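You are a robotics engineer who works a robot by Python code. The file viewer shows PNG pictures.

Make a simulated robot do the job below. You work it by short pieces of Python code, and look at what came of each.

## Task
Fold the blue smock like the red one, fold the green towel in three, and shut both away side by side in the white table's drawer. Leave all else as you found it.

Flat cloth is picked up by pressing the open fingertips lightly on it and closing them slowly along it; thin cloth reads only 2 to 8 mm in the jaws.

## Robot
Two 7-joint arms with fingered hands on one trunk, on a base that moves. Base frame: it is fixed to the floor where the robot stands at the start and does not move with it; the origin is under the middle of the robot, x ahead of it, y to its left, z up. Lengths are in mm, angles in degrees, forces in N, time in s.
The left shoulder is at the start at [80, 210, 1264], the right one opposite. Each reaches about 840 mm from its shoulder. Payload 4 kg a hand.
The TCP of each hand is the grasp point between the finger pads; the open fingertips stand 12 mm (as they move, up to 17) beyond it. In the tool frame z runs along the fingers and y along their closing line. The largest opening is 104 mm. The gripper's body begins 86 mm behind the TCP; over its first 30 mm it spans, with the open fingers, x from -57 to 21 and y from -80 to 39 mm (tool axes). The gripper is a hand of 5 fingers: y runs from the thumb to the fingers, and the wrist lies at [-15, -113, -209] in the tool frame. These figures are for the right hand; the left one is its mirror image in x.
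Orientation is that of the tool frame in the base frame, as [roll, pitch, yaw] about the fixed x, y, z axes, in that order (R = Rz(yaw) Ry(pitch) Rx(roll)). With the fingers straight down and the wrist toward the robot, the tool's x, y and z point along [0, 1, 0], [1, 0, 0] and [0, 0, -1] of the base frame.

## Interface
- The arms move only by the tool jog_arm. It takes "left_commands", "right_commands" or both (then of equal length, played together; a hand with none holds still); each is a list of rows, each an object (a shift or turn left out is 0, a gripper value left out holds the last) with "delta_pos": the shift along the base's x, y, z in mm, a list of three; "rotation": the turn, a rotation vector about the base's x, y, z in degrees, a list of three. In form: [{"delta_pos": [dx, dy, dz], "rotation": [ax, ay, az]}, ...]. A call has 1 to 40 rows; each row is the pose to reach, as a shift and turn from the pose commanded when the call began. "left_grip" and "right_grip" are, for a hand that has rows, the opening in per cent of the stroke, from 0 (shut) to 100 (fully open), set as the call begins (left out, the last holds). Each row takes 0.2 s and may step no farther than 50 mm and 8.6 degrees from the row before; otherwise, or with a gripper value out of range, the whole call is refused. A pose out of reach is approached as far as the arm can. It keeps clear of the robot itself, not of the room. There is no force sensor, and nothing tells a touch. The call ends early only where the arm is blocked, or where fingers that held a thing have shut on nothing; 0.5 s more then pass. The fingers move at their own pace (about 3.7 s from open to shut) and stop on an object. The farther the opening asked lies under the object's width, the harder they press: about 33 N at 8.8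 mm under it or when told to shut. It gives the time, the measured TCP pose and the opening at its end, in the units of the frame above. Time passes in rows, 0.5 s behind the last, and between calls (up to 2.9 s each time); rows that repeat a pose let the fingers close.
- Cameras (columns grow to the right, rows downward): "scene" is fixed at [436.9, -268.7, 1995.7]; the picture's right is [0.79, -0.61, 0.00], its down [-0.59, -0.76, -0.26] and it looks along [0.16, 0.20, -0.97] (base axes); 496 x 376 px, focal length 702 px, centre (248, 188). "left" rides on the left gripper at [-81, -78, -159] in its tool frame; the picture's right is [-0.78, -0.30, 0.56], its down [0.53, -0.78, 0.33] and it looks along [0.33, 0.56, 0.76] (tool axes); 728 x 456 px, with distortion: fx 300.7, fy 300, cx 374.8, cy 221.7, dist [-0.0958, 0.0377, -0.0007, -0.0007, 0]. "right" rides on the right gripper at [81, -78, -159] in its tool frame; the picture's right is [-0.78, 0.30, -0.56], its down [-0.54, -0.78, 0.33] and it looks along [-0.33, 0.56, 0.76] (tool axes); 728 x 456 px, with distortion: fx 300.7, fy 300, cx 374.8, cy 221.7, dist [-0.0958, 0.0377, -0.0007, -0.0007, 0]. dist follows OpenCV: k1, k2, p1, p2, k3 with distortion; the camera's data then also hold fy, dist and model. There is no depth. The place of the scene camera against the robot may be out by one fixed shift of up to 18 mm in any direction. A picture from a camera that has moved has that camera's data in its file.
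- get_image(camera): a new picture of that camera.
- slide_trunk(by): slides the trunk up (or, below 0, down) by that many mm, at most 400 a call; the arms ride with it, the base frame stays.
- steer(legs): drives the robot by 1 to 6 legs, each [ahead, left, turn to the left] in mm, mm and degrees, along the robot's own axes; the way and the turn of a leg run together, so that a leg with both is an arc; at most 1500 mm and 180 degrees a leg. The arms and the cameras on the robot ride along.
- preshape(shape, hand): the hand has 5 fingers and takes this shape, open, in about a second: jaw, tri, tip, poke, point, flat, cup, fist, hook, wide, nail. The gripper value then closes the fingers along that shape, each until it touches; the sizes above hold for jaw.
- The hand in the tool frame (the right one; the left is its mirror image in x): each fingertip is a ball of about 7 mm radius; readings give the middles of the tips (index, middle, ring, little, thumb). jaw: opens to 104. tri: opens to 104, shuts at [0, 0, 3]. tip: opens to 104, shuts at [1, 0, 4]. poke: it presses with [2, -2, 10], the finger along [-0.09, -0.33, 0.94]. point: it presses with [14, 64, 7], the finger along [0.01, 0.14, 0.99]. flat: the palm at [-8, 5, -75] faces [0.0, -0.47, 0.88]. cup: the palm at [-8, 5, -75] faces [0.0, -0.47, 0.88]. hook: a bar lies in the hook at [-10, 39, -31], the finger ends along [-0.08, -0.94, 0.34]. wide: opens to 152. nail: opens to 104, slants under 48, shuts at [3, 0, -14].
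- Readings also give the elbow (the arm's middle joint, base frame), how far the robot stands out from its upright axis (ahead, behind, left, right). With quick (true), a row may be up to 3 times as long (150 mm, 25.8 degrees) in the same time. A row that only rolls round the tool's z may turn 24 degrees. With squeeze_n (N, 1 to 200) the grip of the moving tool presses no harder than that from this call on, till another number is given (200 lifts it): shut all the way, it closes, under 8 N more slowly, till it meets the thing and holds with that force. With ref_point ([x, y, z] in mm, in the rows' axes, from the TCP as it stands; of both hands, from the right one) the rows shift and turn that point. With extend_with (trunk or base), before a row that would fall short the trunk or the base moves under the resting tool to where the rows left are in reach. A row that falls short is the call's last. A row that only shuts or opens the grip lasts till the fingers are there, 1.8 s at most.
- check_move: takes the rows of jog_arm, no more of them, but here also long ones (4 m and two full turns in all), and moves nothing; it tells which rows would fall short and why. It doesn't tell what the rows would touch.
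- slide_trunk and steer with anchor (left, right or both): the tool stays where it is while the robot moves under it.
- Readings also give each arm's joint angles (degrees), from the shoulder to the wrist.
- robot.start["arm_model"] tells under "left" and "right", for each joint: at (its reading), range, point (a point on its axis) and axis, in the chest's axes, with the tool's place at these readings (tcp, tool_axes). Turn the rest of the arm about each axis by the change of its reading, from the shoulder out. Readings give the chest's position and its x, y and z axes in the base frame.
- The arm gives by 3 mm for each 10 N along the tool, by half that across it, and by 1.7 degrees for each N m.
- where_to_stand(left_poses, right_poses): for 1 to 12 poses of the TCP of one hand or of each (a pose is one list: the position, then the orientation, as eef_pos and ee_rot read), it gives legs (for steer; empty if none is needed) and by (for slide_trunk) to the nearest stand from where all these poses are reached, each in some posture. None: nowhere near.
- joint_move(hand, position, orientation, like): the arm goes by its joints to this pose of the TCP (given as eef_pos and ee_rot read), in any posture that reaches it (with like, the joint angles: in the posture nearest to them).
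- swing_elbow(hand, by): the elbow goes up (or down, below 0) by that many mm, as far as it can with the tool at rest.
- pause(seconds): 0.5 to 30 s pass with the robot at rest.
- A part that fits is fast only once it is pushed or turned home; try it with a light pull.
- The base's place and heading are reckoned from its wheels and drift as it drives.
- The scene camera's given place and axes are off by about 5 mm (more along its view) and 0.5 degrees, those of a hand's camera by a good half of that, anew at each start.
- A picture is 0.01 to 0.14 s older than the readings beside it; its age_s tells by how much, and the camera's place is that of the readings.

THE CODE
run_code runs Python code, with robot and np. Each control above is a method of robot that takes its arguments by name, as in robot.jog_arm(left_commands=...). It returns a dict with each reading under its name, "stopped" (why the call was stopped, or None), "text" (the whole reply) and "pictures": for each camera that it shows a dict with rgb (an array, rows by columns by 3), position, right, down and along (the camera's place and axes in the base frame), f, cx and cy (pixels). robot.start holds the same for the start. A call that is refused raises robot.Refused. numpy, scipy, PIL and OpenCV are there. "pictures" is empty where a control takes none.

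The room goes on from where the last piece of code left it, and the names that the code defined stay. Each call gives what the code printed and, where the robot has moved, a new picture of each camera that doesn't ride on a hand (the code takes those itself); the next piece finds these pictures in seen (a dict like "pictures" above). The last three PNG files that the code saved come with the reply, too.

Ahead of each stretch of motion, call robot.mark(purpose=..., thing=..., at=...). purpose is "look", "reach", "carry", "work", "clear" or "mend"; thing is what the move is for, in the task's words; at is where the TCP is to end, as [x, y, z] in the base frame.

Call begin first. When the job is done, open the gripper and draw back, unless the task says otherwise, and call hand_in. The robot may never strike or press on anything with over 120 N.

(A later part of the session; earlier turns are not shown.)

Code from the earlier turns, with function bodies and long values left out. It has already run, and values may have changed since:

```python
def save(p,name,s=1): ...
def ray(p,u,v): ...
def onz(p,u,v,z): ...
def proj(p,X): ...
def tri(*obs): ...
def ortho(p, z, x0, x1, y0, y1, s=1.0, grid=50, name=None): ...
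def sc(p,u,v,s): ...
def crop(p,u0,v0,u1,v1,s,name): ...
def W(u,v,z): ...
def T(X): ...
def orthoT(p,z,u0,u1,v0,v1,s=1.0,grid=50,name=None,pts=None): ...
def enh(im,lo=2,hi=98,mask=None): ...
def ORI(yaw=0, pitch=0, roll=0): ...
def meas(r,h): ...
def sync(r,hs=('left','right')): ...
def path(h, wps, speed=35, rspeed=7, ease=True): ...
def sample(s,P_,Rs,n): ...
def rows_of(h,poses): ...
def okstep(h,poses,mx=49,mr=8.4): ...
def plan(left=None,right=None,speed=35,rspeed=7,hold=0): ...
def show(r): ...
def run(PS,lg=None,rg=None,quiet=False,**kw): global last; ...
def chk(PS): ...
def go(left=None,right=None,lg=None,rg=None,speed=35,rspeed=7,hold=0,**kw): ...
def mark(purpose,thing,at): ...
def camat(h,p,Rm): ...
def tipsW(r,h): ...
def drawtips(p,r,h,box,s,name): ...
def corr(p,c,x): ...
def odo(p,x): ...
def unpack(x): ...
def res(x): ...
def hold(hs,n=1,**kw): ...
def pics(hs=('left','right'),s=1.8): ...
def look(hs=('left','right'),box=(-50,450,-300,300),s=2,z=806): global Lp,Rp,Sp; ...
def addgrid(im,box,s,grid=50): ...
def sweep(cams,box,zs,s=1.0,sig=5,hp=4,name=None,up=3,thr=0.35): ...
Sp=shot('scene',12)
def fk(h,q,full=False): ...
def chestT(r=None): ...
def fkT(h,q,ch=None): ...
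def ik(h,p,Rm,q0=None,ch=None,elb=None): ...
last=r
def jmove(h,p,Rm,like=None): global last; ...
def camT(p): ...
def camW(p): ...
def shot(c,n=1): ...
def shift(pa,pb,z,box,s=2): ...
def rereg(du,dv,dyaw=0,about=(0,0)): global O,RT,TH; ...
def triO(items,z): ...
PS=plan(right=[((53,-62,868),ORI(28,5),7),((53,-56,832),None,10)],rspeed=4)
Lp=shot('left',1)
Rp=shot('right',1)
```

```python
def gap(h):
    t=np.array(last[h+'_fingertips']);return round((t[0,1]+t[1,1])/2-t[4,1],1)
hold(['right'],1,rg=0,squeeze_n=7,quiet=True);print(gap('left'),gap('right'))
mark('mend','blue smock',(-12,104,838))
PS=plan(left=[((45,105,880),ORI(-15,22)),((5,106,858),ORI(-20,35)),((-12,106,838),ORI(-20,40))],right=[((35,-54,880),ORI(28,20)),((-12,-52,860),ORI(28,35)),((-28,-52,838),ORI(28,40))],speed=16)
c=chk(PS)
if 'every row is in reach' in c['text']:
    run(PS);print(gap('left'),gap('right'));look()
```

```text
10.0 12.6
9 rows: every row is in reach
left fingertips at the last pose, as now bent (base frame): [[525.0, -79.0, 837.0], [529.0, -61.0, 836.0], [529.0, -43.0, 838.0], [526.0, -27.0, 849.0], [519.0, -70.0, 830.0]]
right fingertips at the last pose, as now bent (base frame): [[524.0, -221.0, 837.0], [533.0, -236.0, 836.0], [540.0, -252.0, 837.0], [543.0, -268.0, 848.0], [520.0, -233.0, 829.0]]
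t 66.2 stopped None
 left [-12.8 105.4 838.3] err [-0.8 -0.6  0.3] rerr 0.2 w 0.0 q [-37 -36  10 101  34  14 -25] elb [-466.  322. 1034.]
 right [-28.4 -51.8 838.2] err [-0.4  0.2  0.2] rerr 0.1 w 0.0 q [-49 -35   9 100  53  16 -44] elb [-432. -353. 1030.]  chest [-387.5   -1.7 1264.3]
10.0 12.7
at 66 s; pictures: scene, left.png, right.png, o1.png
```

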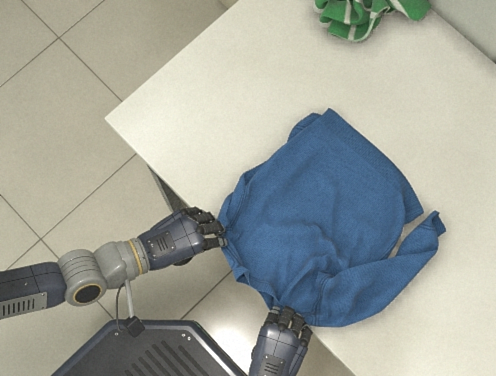

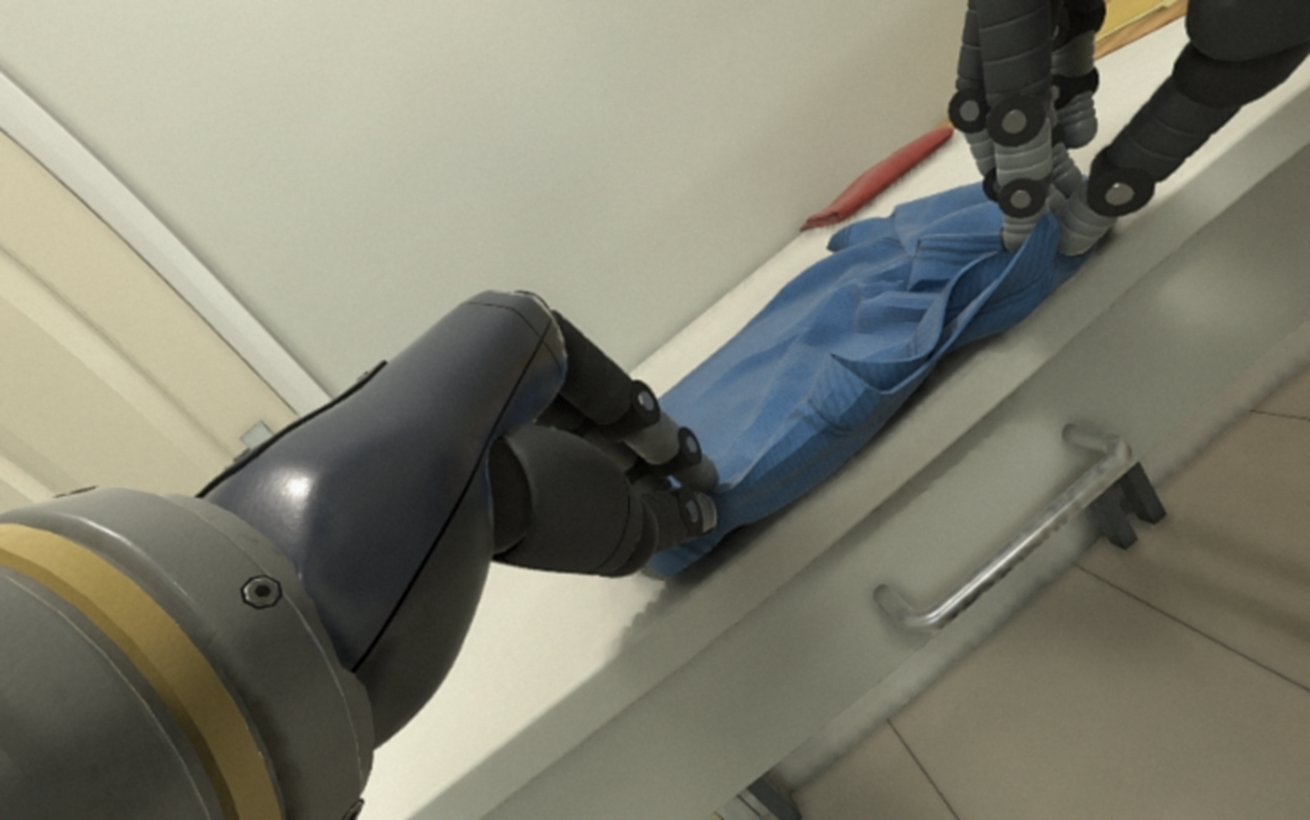

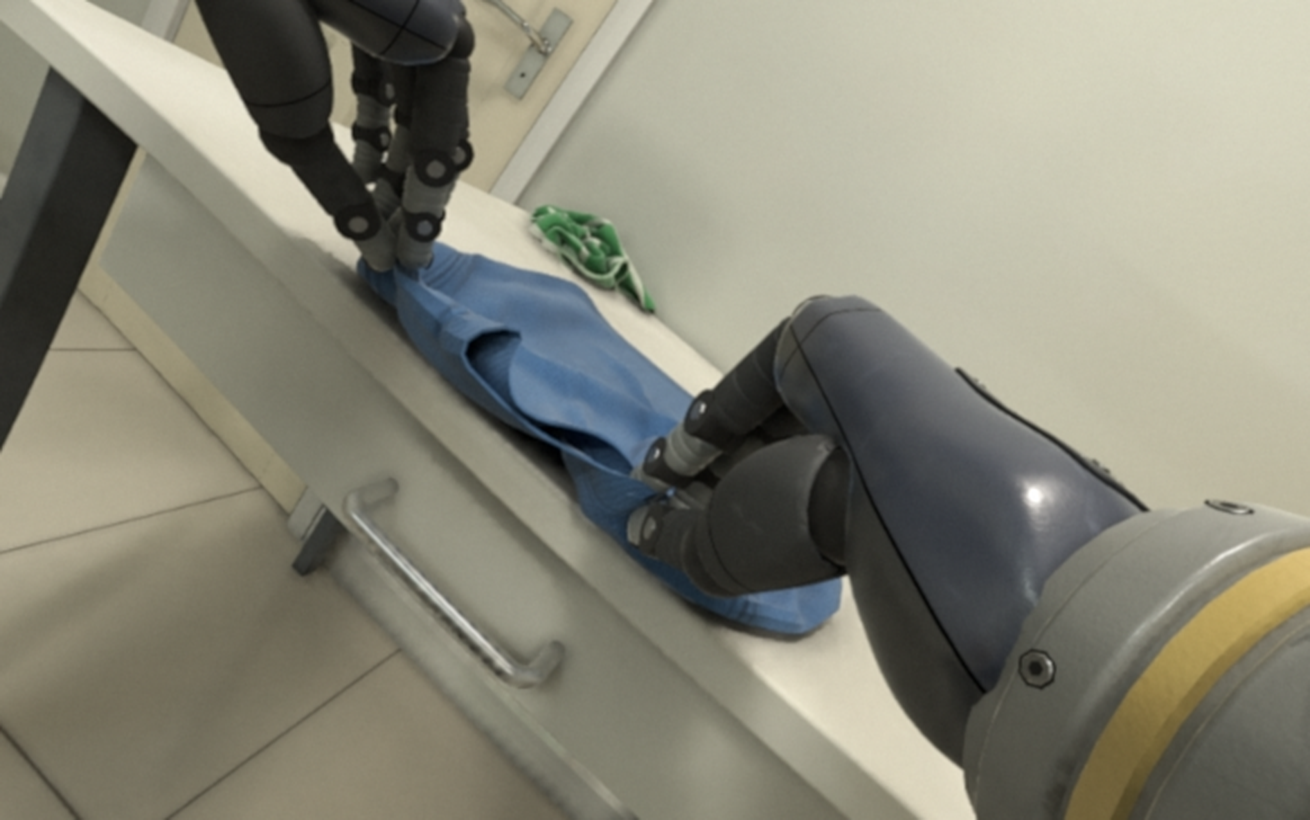

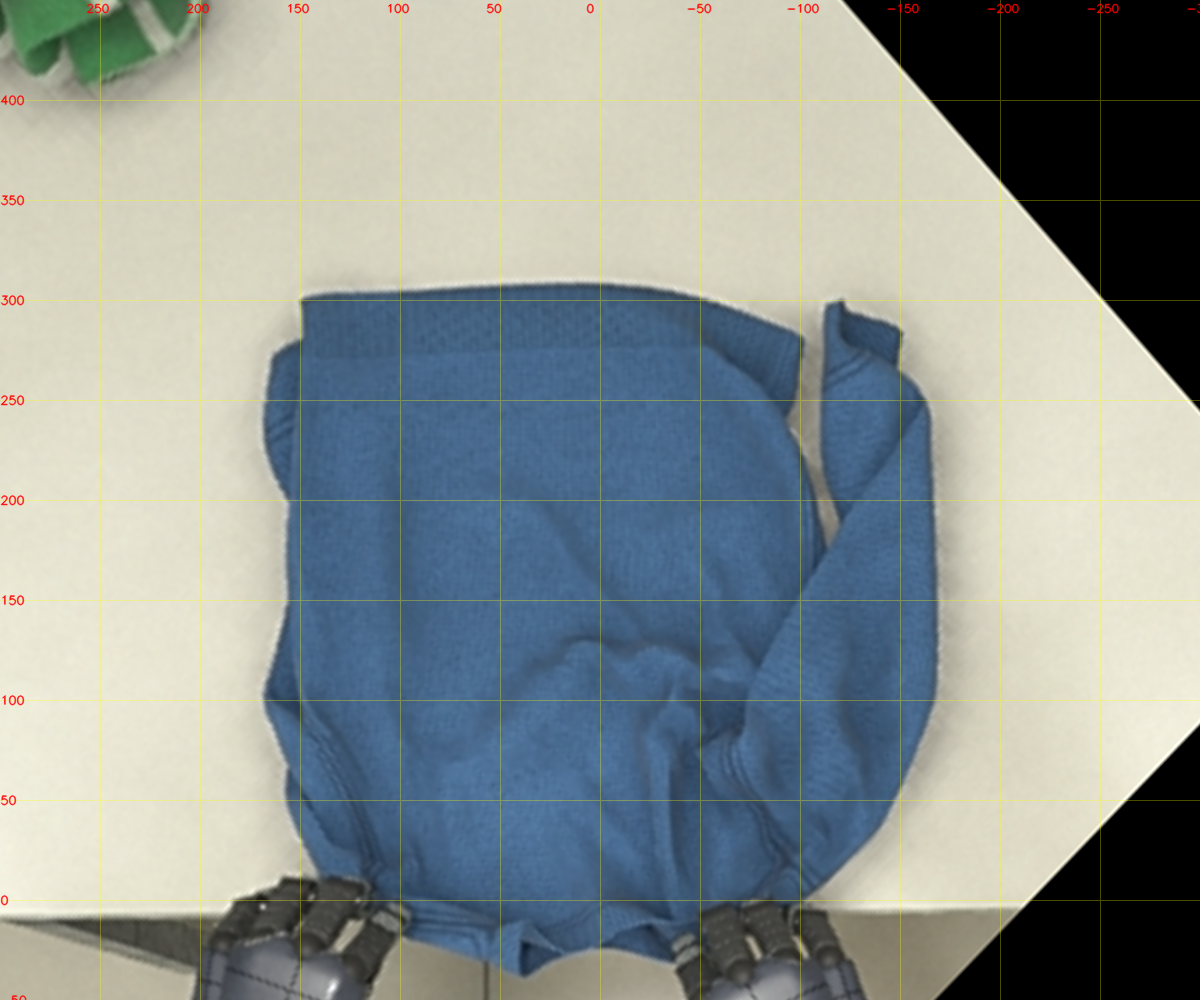

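```python
mark('clear','blue smock',(-35,-75,890))
PS=plan(left=[((-20,108,820),ORI(-20,42))],right=[((-38,-52,820),ORI(28,42))],speed=10)
run(PS,quiet=True)
hold(['right'],1,rg=42,quiet=True)
mark('reach','blue smock',(250,-141,850))
PS=plan(right=[((-52,-62,850),ORI(28,40),15),((-30,-90,905),ORI(22,25)),((120,-135,905),ORI(5,5)),((248,-141,850),ORI(0,1))],speed=35)
c=chk(PS)
if 'every row is in reach' in c['text']:
    run(PS);print(gap('left'));look(box=(-80,400,-300,250))
```

```text
14 rows: every row is in reach
right fingertips at the last pose, as now bent (base frame): [[836.0, -279.0, 847.0], [838.0, -296.0, 847.0], [839.0, -313.0, 851.0], [843.0, -328.0, 863.0], [778.0, -292.0, 846.0]]
t 72.7 stopped None
 left [-20.8 107.6 820.6] err [-0.8 -0.4  0.6] rerr 0.2 w 0.0 q [-42 -37  10  96  35  22 -24] elb [-458.  337. 1036.]
 right [ 248.2 -141.1  850.1] err [ 0.2 -0.1  0.1] rerr 0.2 w 43.4 q [ 16  38 -41  64   9 -59  24] elb [-145. -268. 1017.]  chest [-386.5   -1.5 1263.8]
10.0
at 73 s; pictures: scene, left.png, right.png, o1.png
```

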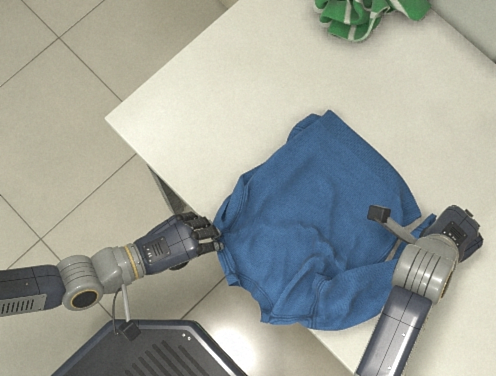

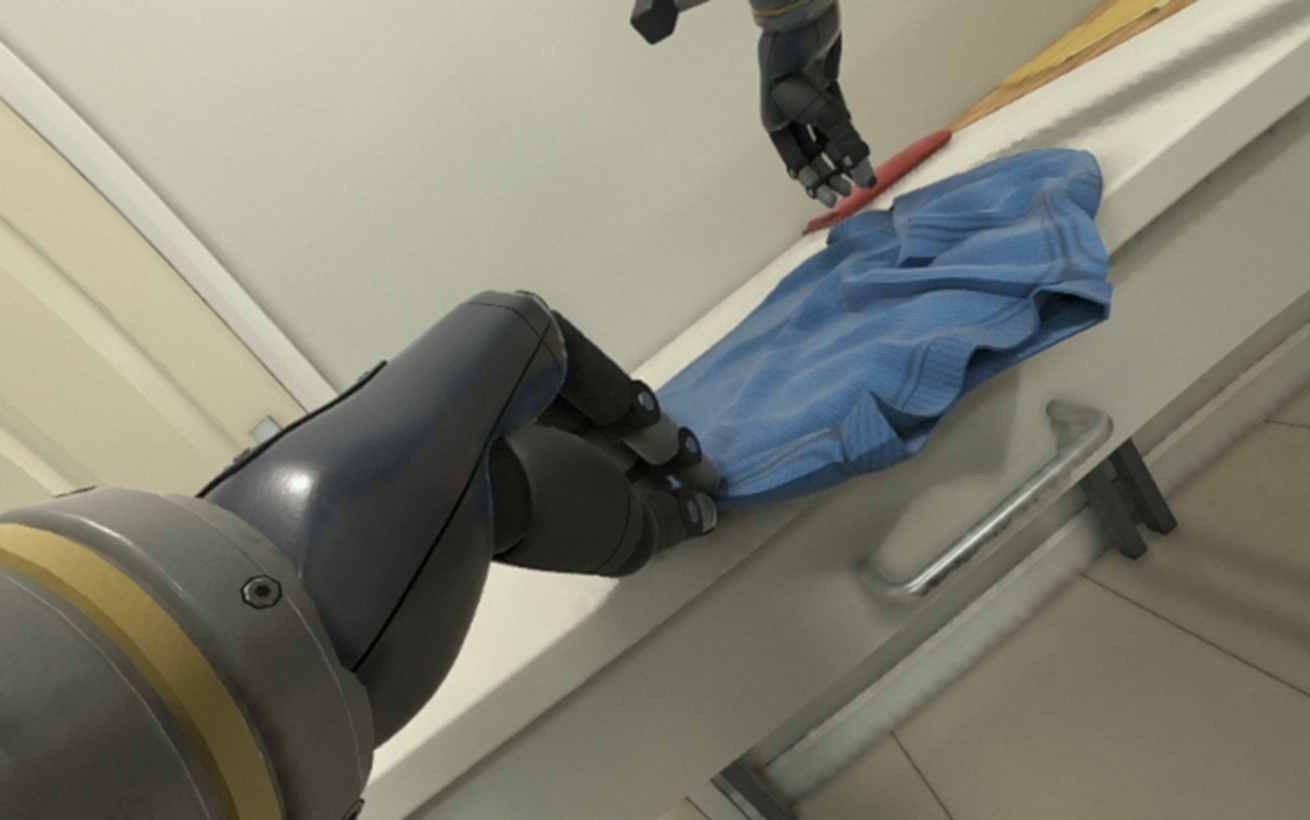

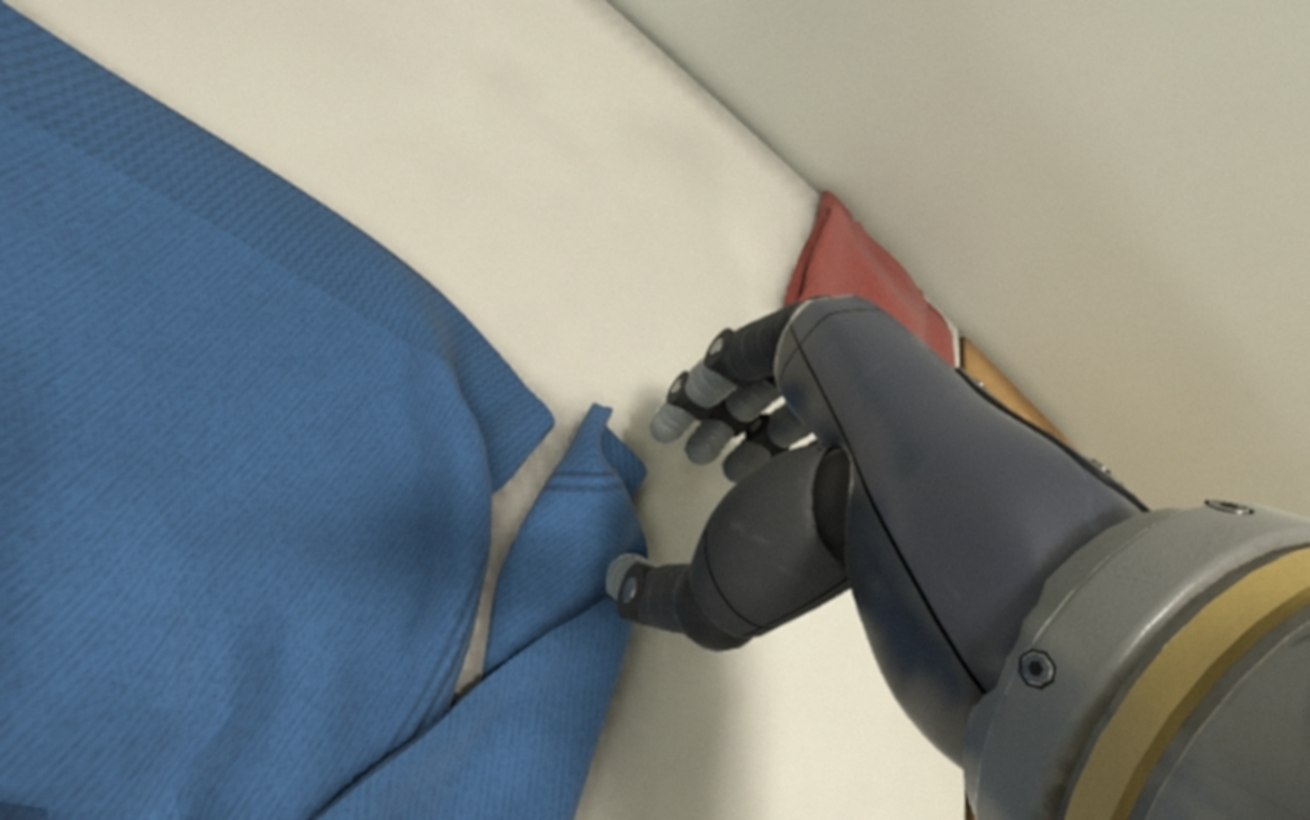

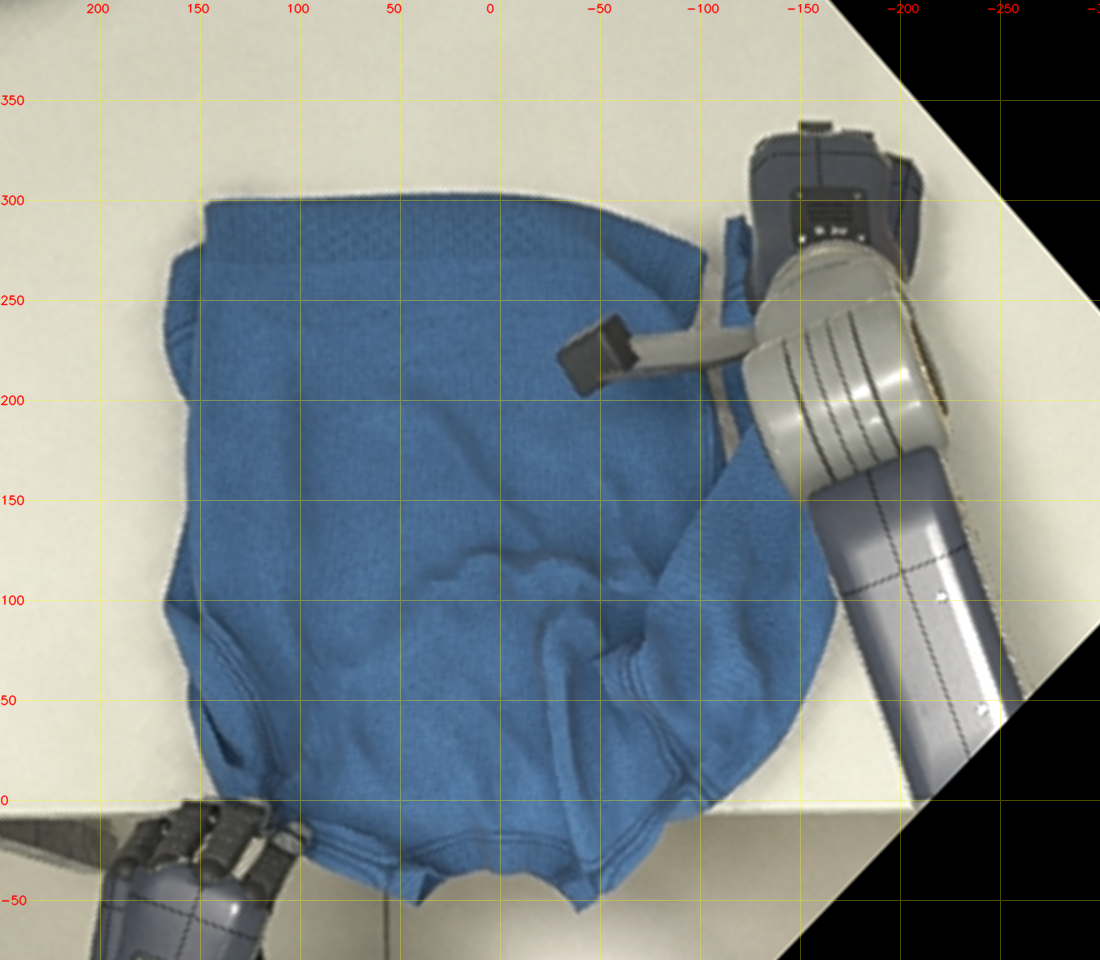

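```python
Rp=shot('right',4)
orthoT(Rp,812,150,320,-210,-40,5,grid=10,name='o2.png')
print(triO([(Rp,(0,0))],812) if False else '')
print(T(tri(sc(Rp,600,407,1.8),(Sp,*proj(Sp,W(291,-117,806))[0]))[0]))
```

```text
[ 288.8 -116.7  812.9]
at 73 s; pictures: o2.png
```

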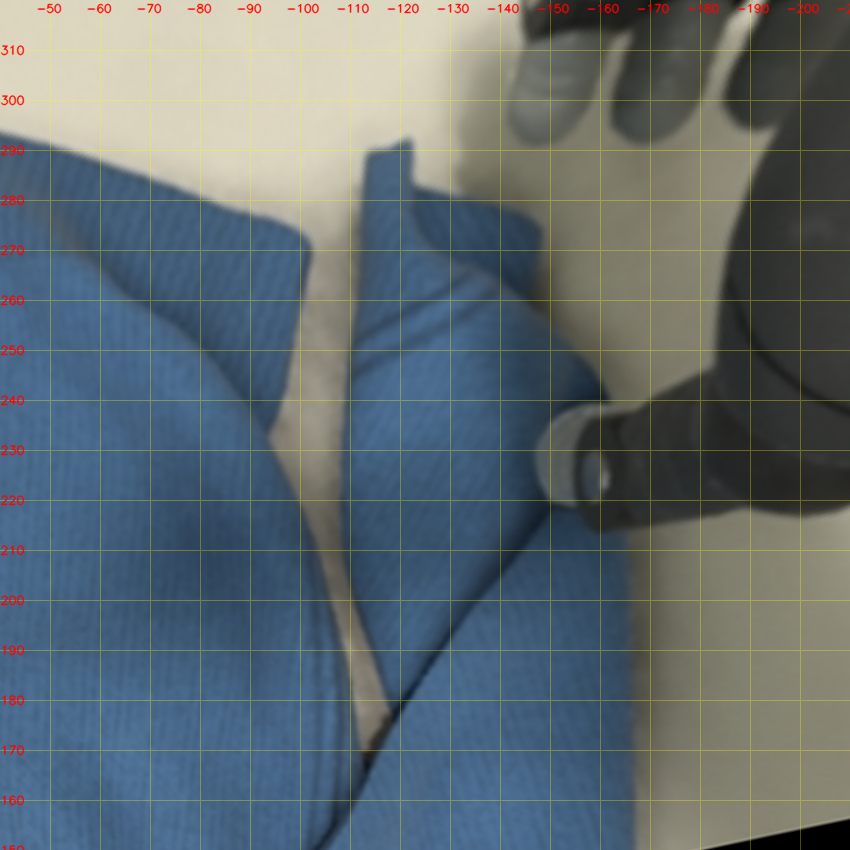

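```python
mark('reach','blue smock',(246,-132,811))
go(right=[((246,-133,830),None,12),((246,-132,811),None,7)],quiet=True)
hold(['right'],1,rg=0,squeeze_n=7);print(gap('right'))
mark('mend','blue smock',(190,-335,860))
go(right=[((235,-150,875),ORI(-5,0),22),((212,-250,900),ORI(-25,5)),((188,-335,862),ORI(-45,10),20)],speed=28)
print(gap('left'),gap('right'));look(box=(-80,400,-400,250))
```

```text
t 77.1 stopped None
 left [-20.7 107.9 820.5] err [-0.7 -0.1  0.5] rerr 0.2 w 0.0 q [-42 -37  10  96  35  22 -24] elb [-457.  337. 1036.]
 right [ 247.  -131.2  814.1] err [1.  0.8 3.1] rerr 0.1 w 0.0 q [ 13  36 -41  59   7 -53  27] elb [-150. -261. 1013.]  chest [-387.3   -1.3 1263.9]
14.6
t 80.1 stopped None
 left [-20.2 107.2 820.4] err [-0.2 -0.8  0.4] rerr 0.2 w 0.0 q [-42 -37  10  95  35  22 -24] elb [-457.  336. 1036.]
 right [ 188.7 -335.1  861. ] err [ 0.7 -0.1 -1. ] rerr 0.2 w 0.0 q [ 28  24 -34  79 -24 -69  54] elb [-220. -271.  983.]  chest [-386.4   -1.8 1264.2]
10.0 13.5
at 80 s; pictures: scene, left.png, right.png, o1.png
```

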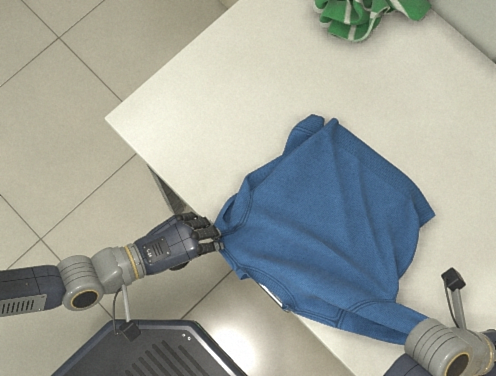

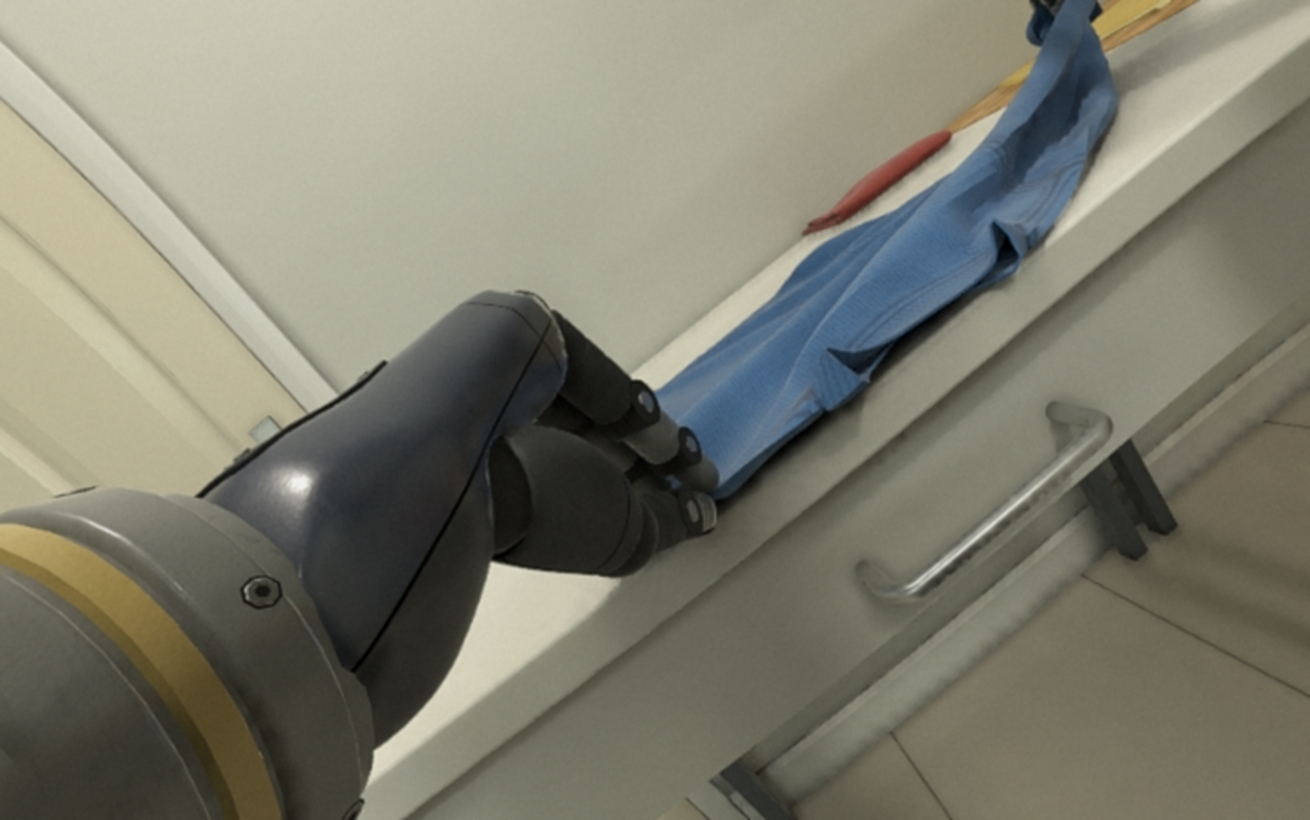

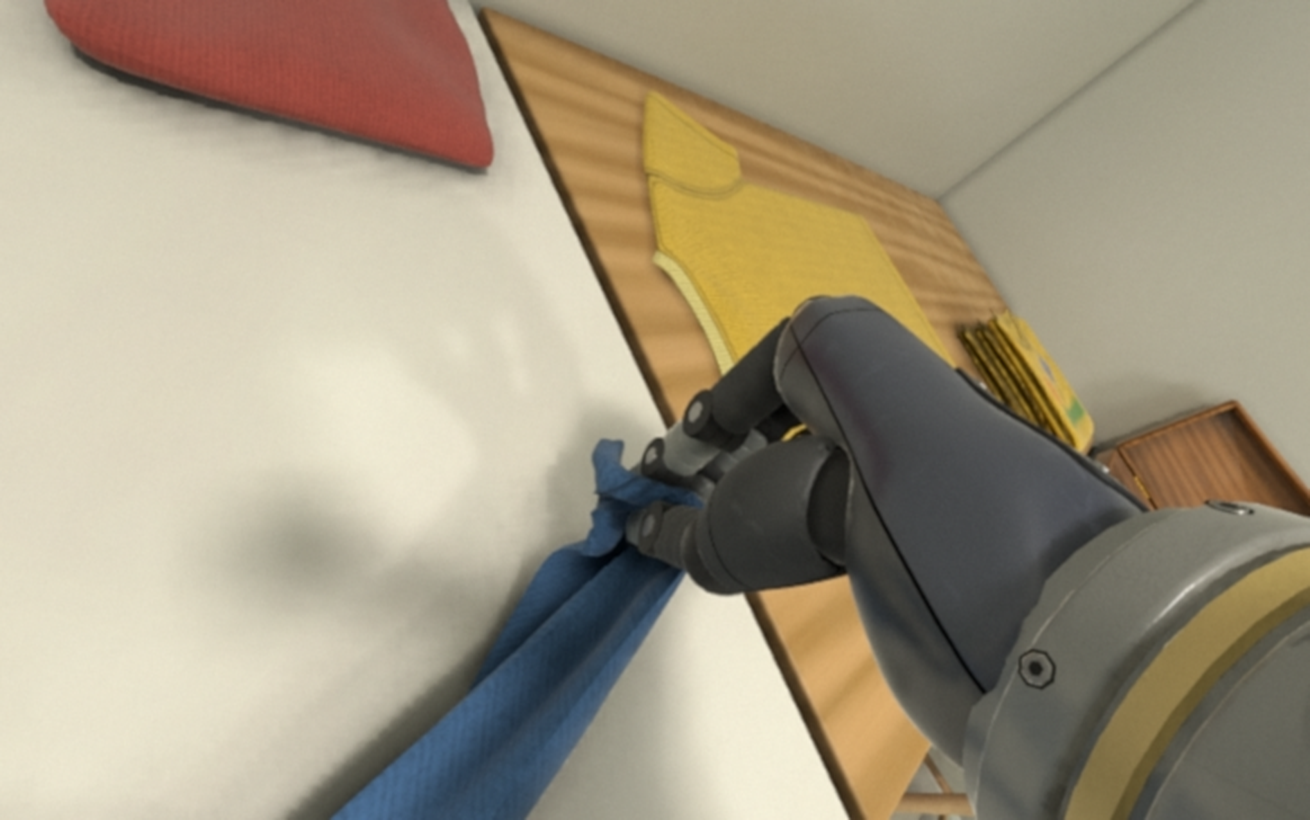

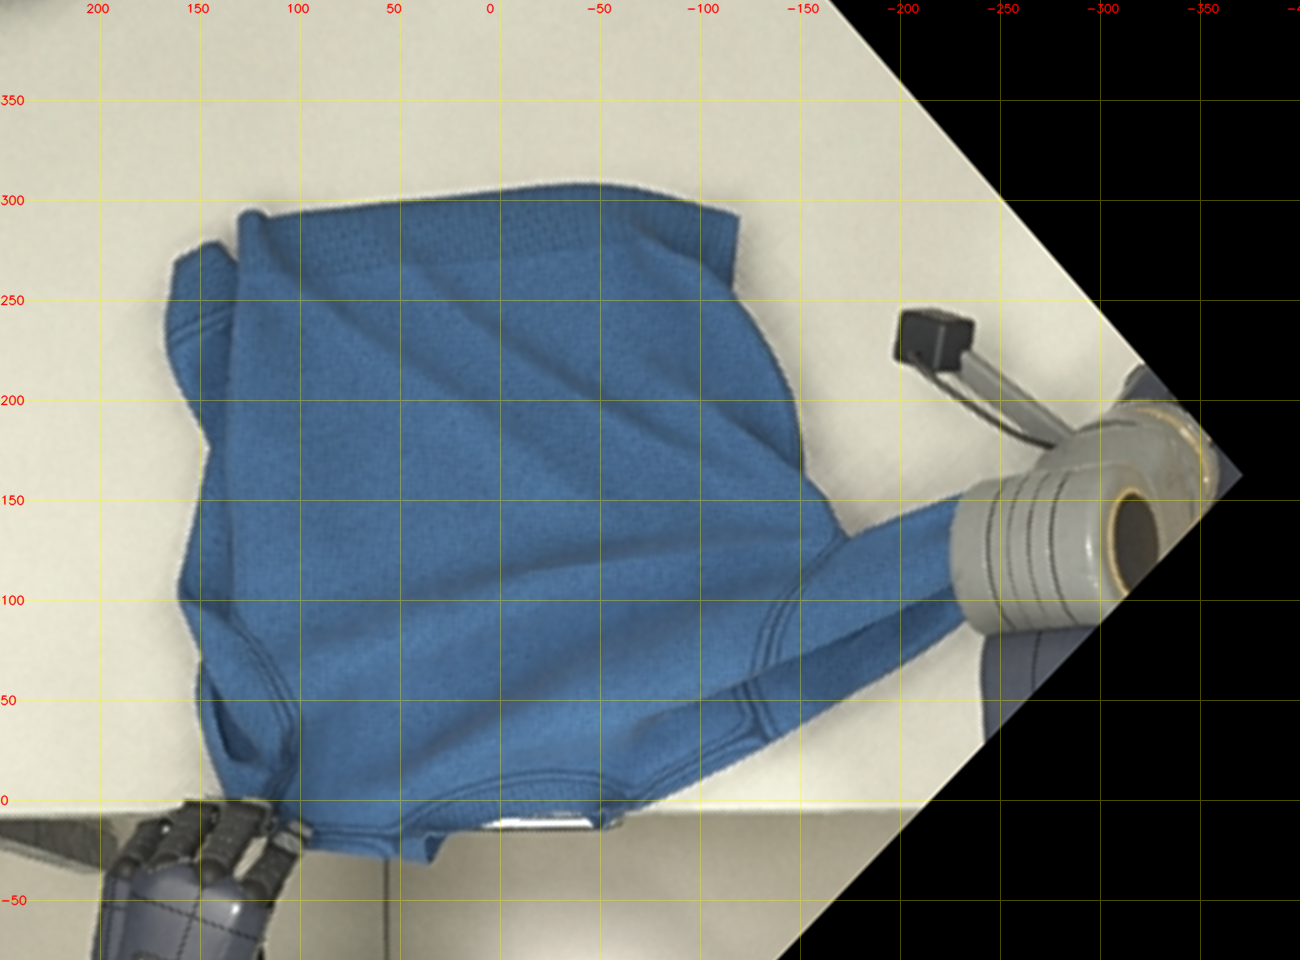

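```python
mark('mend','blue smock',(135,-338,822))
go(right=[((135,-352,850),ORI(-55,10)),((135,-338,822),ORI(-55,10),10)],speed=16)
print(gap('left'),gap('right'));look(box=(-80,400,-400,250))
```

```text
t 82.1 stopped None
 left [-20.2 107.6 820.4] err [-0.2 -0.4  0.4] rerr 0.2 w 0.0 q [-42 -37  10  95  35  22 -24] elb [-457.  337. 1036.]
 right [ 135.9 -338.   822. ] err [0.9 0.  0. ] rerr 0.2 w 0.0 q [ 28  15 -33  81 -34 -71  65] elb [-260. -249.  970.]  chest [-386.6   -1.7 1264.2]
10.0 13.5
at 83 s; pictures: scene, left.png, right.png, o1.png
```

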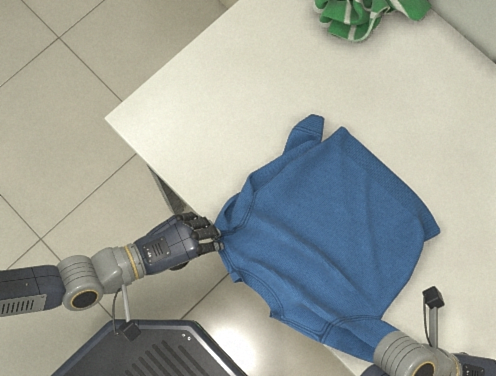

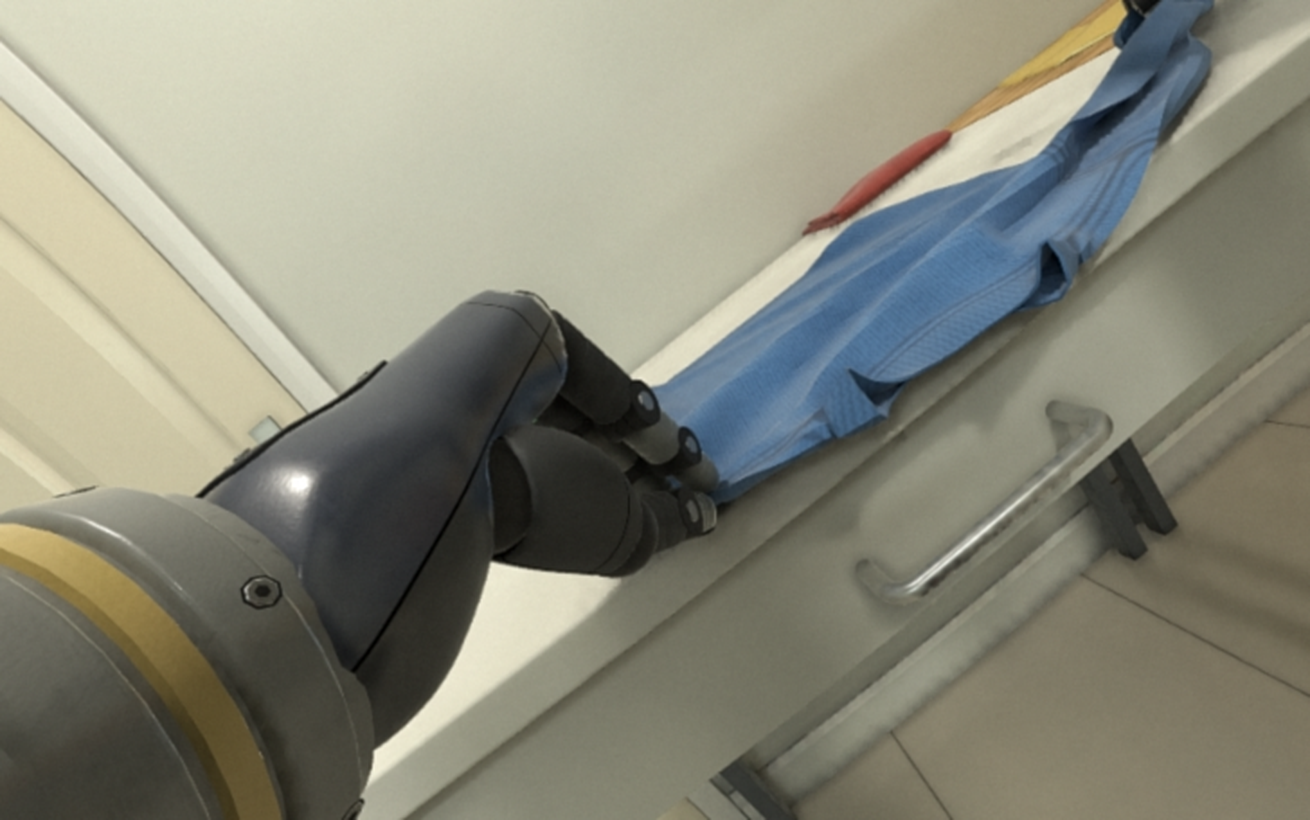

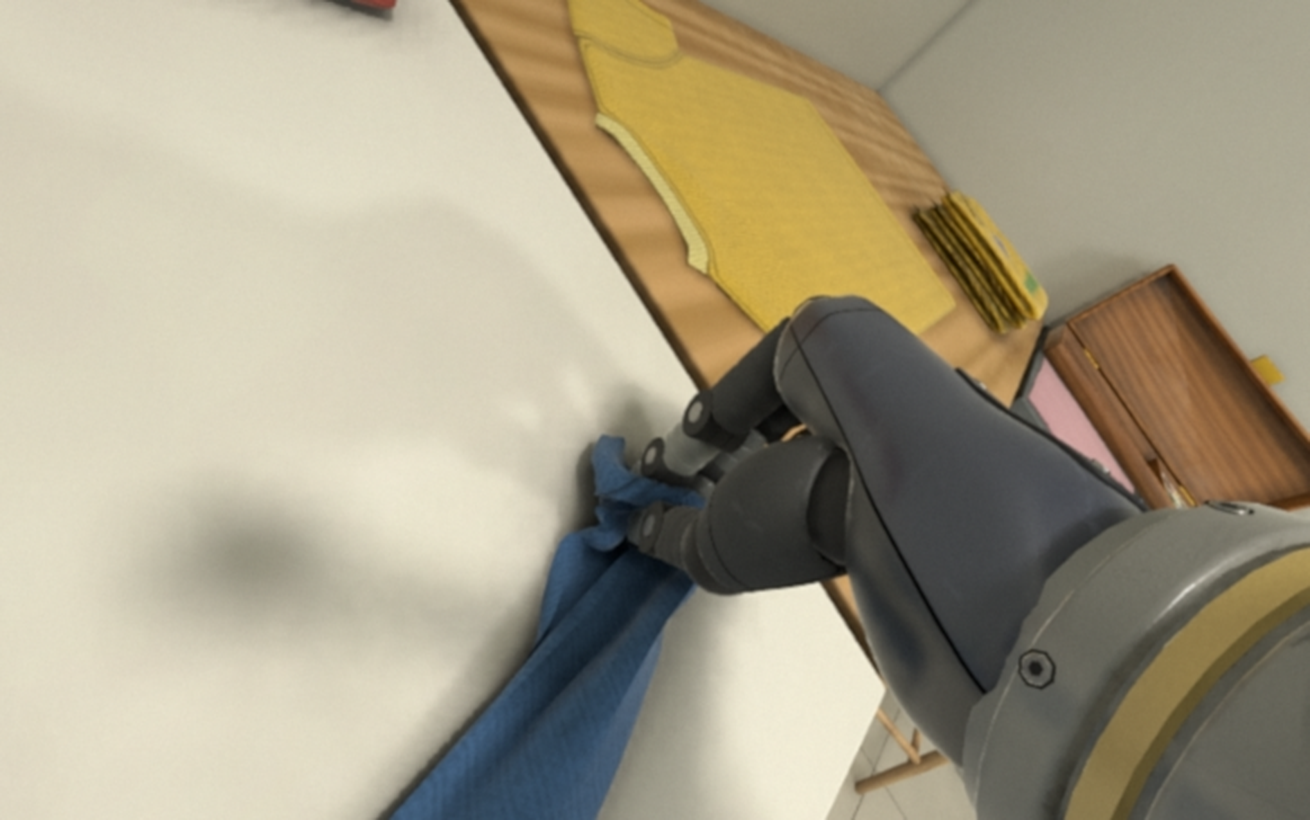

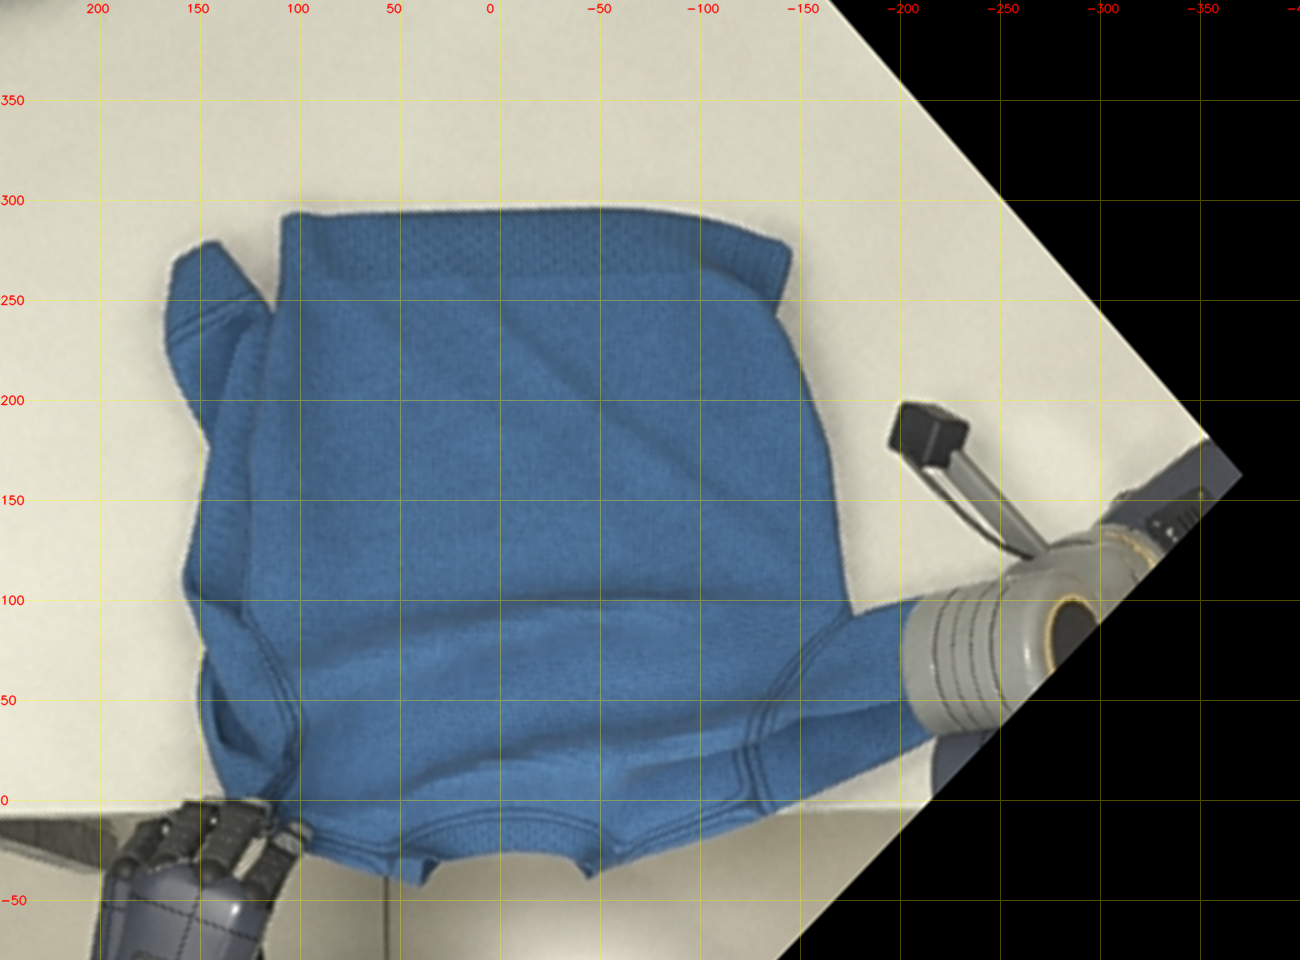

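```python
mark('reach','blue smock',(238,142,848))
hold(['left'],1,lg=40,quiet=True)
PS=plan(left=[((-36,116,848),ORI(-20,40),15),((-15,130,900),ORI(-15,25)),((120,142,900),ORI(-5,5)),((238,142,848),ORI(0,1))],speed=35)
c=chk(PS)
if 'every row is in reach' in c['text']:
    run(PS);print(gap('right'));look(hs=('left',),box=(-80,400,-400,250))
    orthoT(Lp,810,150,320,50,220,5,grid=10,name='o2.png')
```

```text
13 rows: every row is in reach
left fingertips at the last pose, as now bent (base frame): [[795.0, -11.0, 845.0], [792.0, 6.0, 845.0], [793.0, 23.0, 849.0], [792.0, 37.0, 861.0], [738.0, -11.0, 845.0]]
t 87.0 stopped None
 left [237.2 141.2 848.4] err [-0.8 -0.8  0.4] rerr 0.1 w 40.9 q [  5  32 -20  67   1 -60  15] elb [-169.  228.  999.]
 right [ 135.  -338.2  821.7] err [-0.  -0.2 -0.3] rerr 0.1 w 0.0 q [ 29  14 -33  82 -34 -71  65] elb [-261. -248.  969.]  chest [-385.6   -2.  1263.8]
13.5
at 87 s; pictures: scene, left.png, o1.png, o2.png
```

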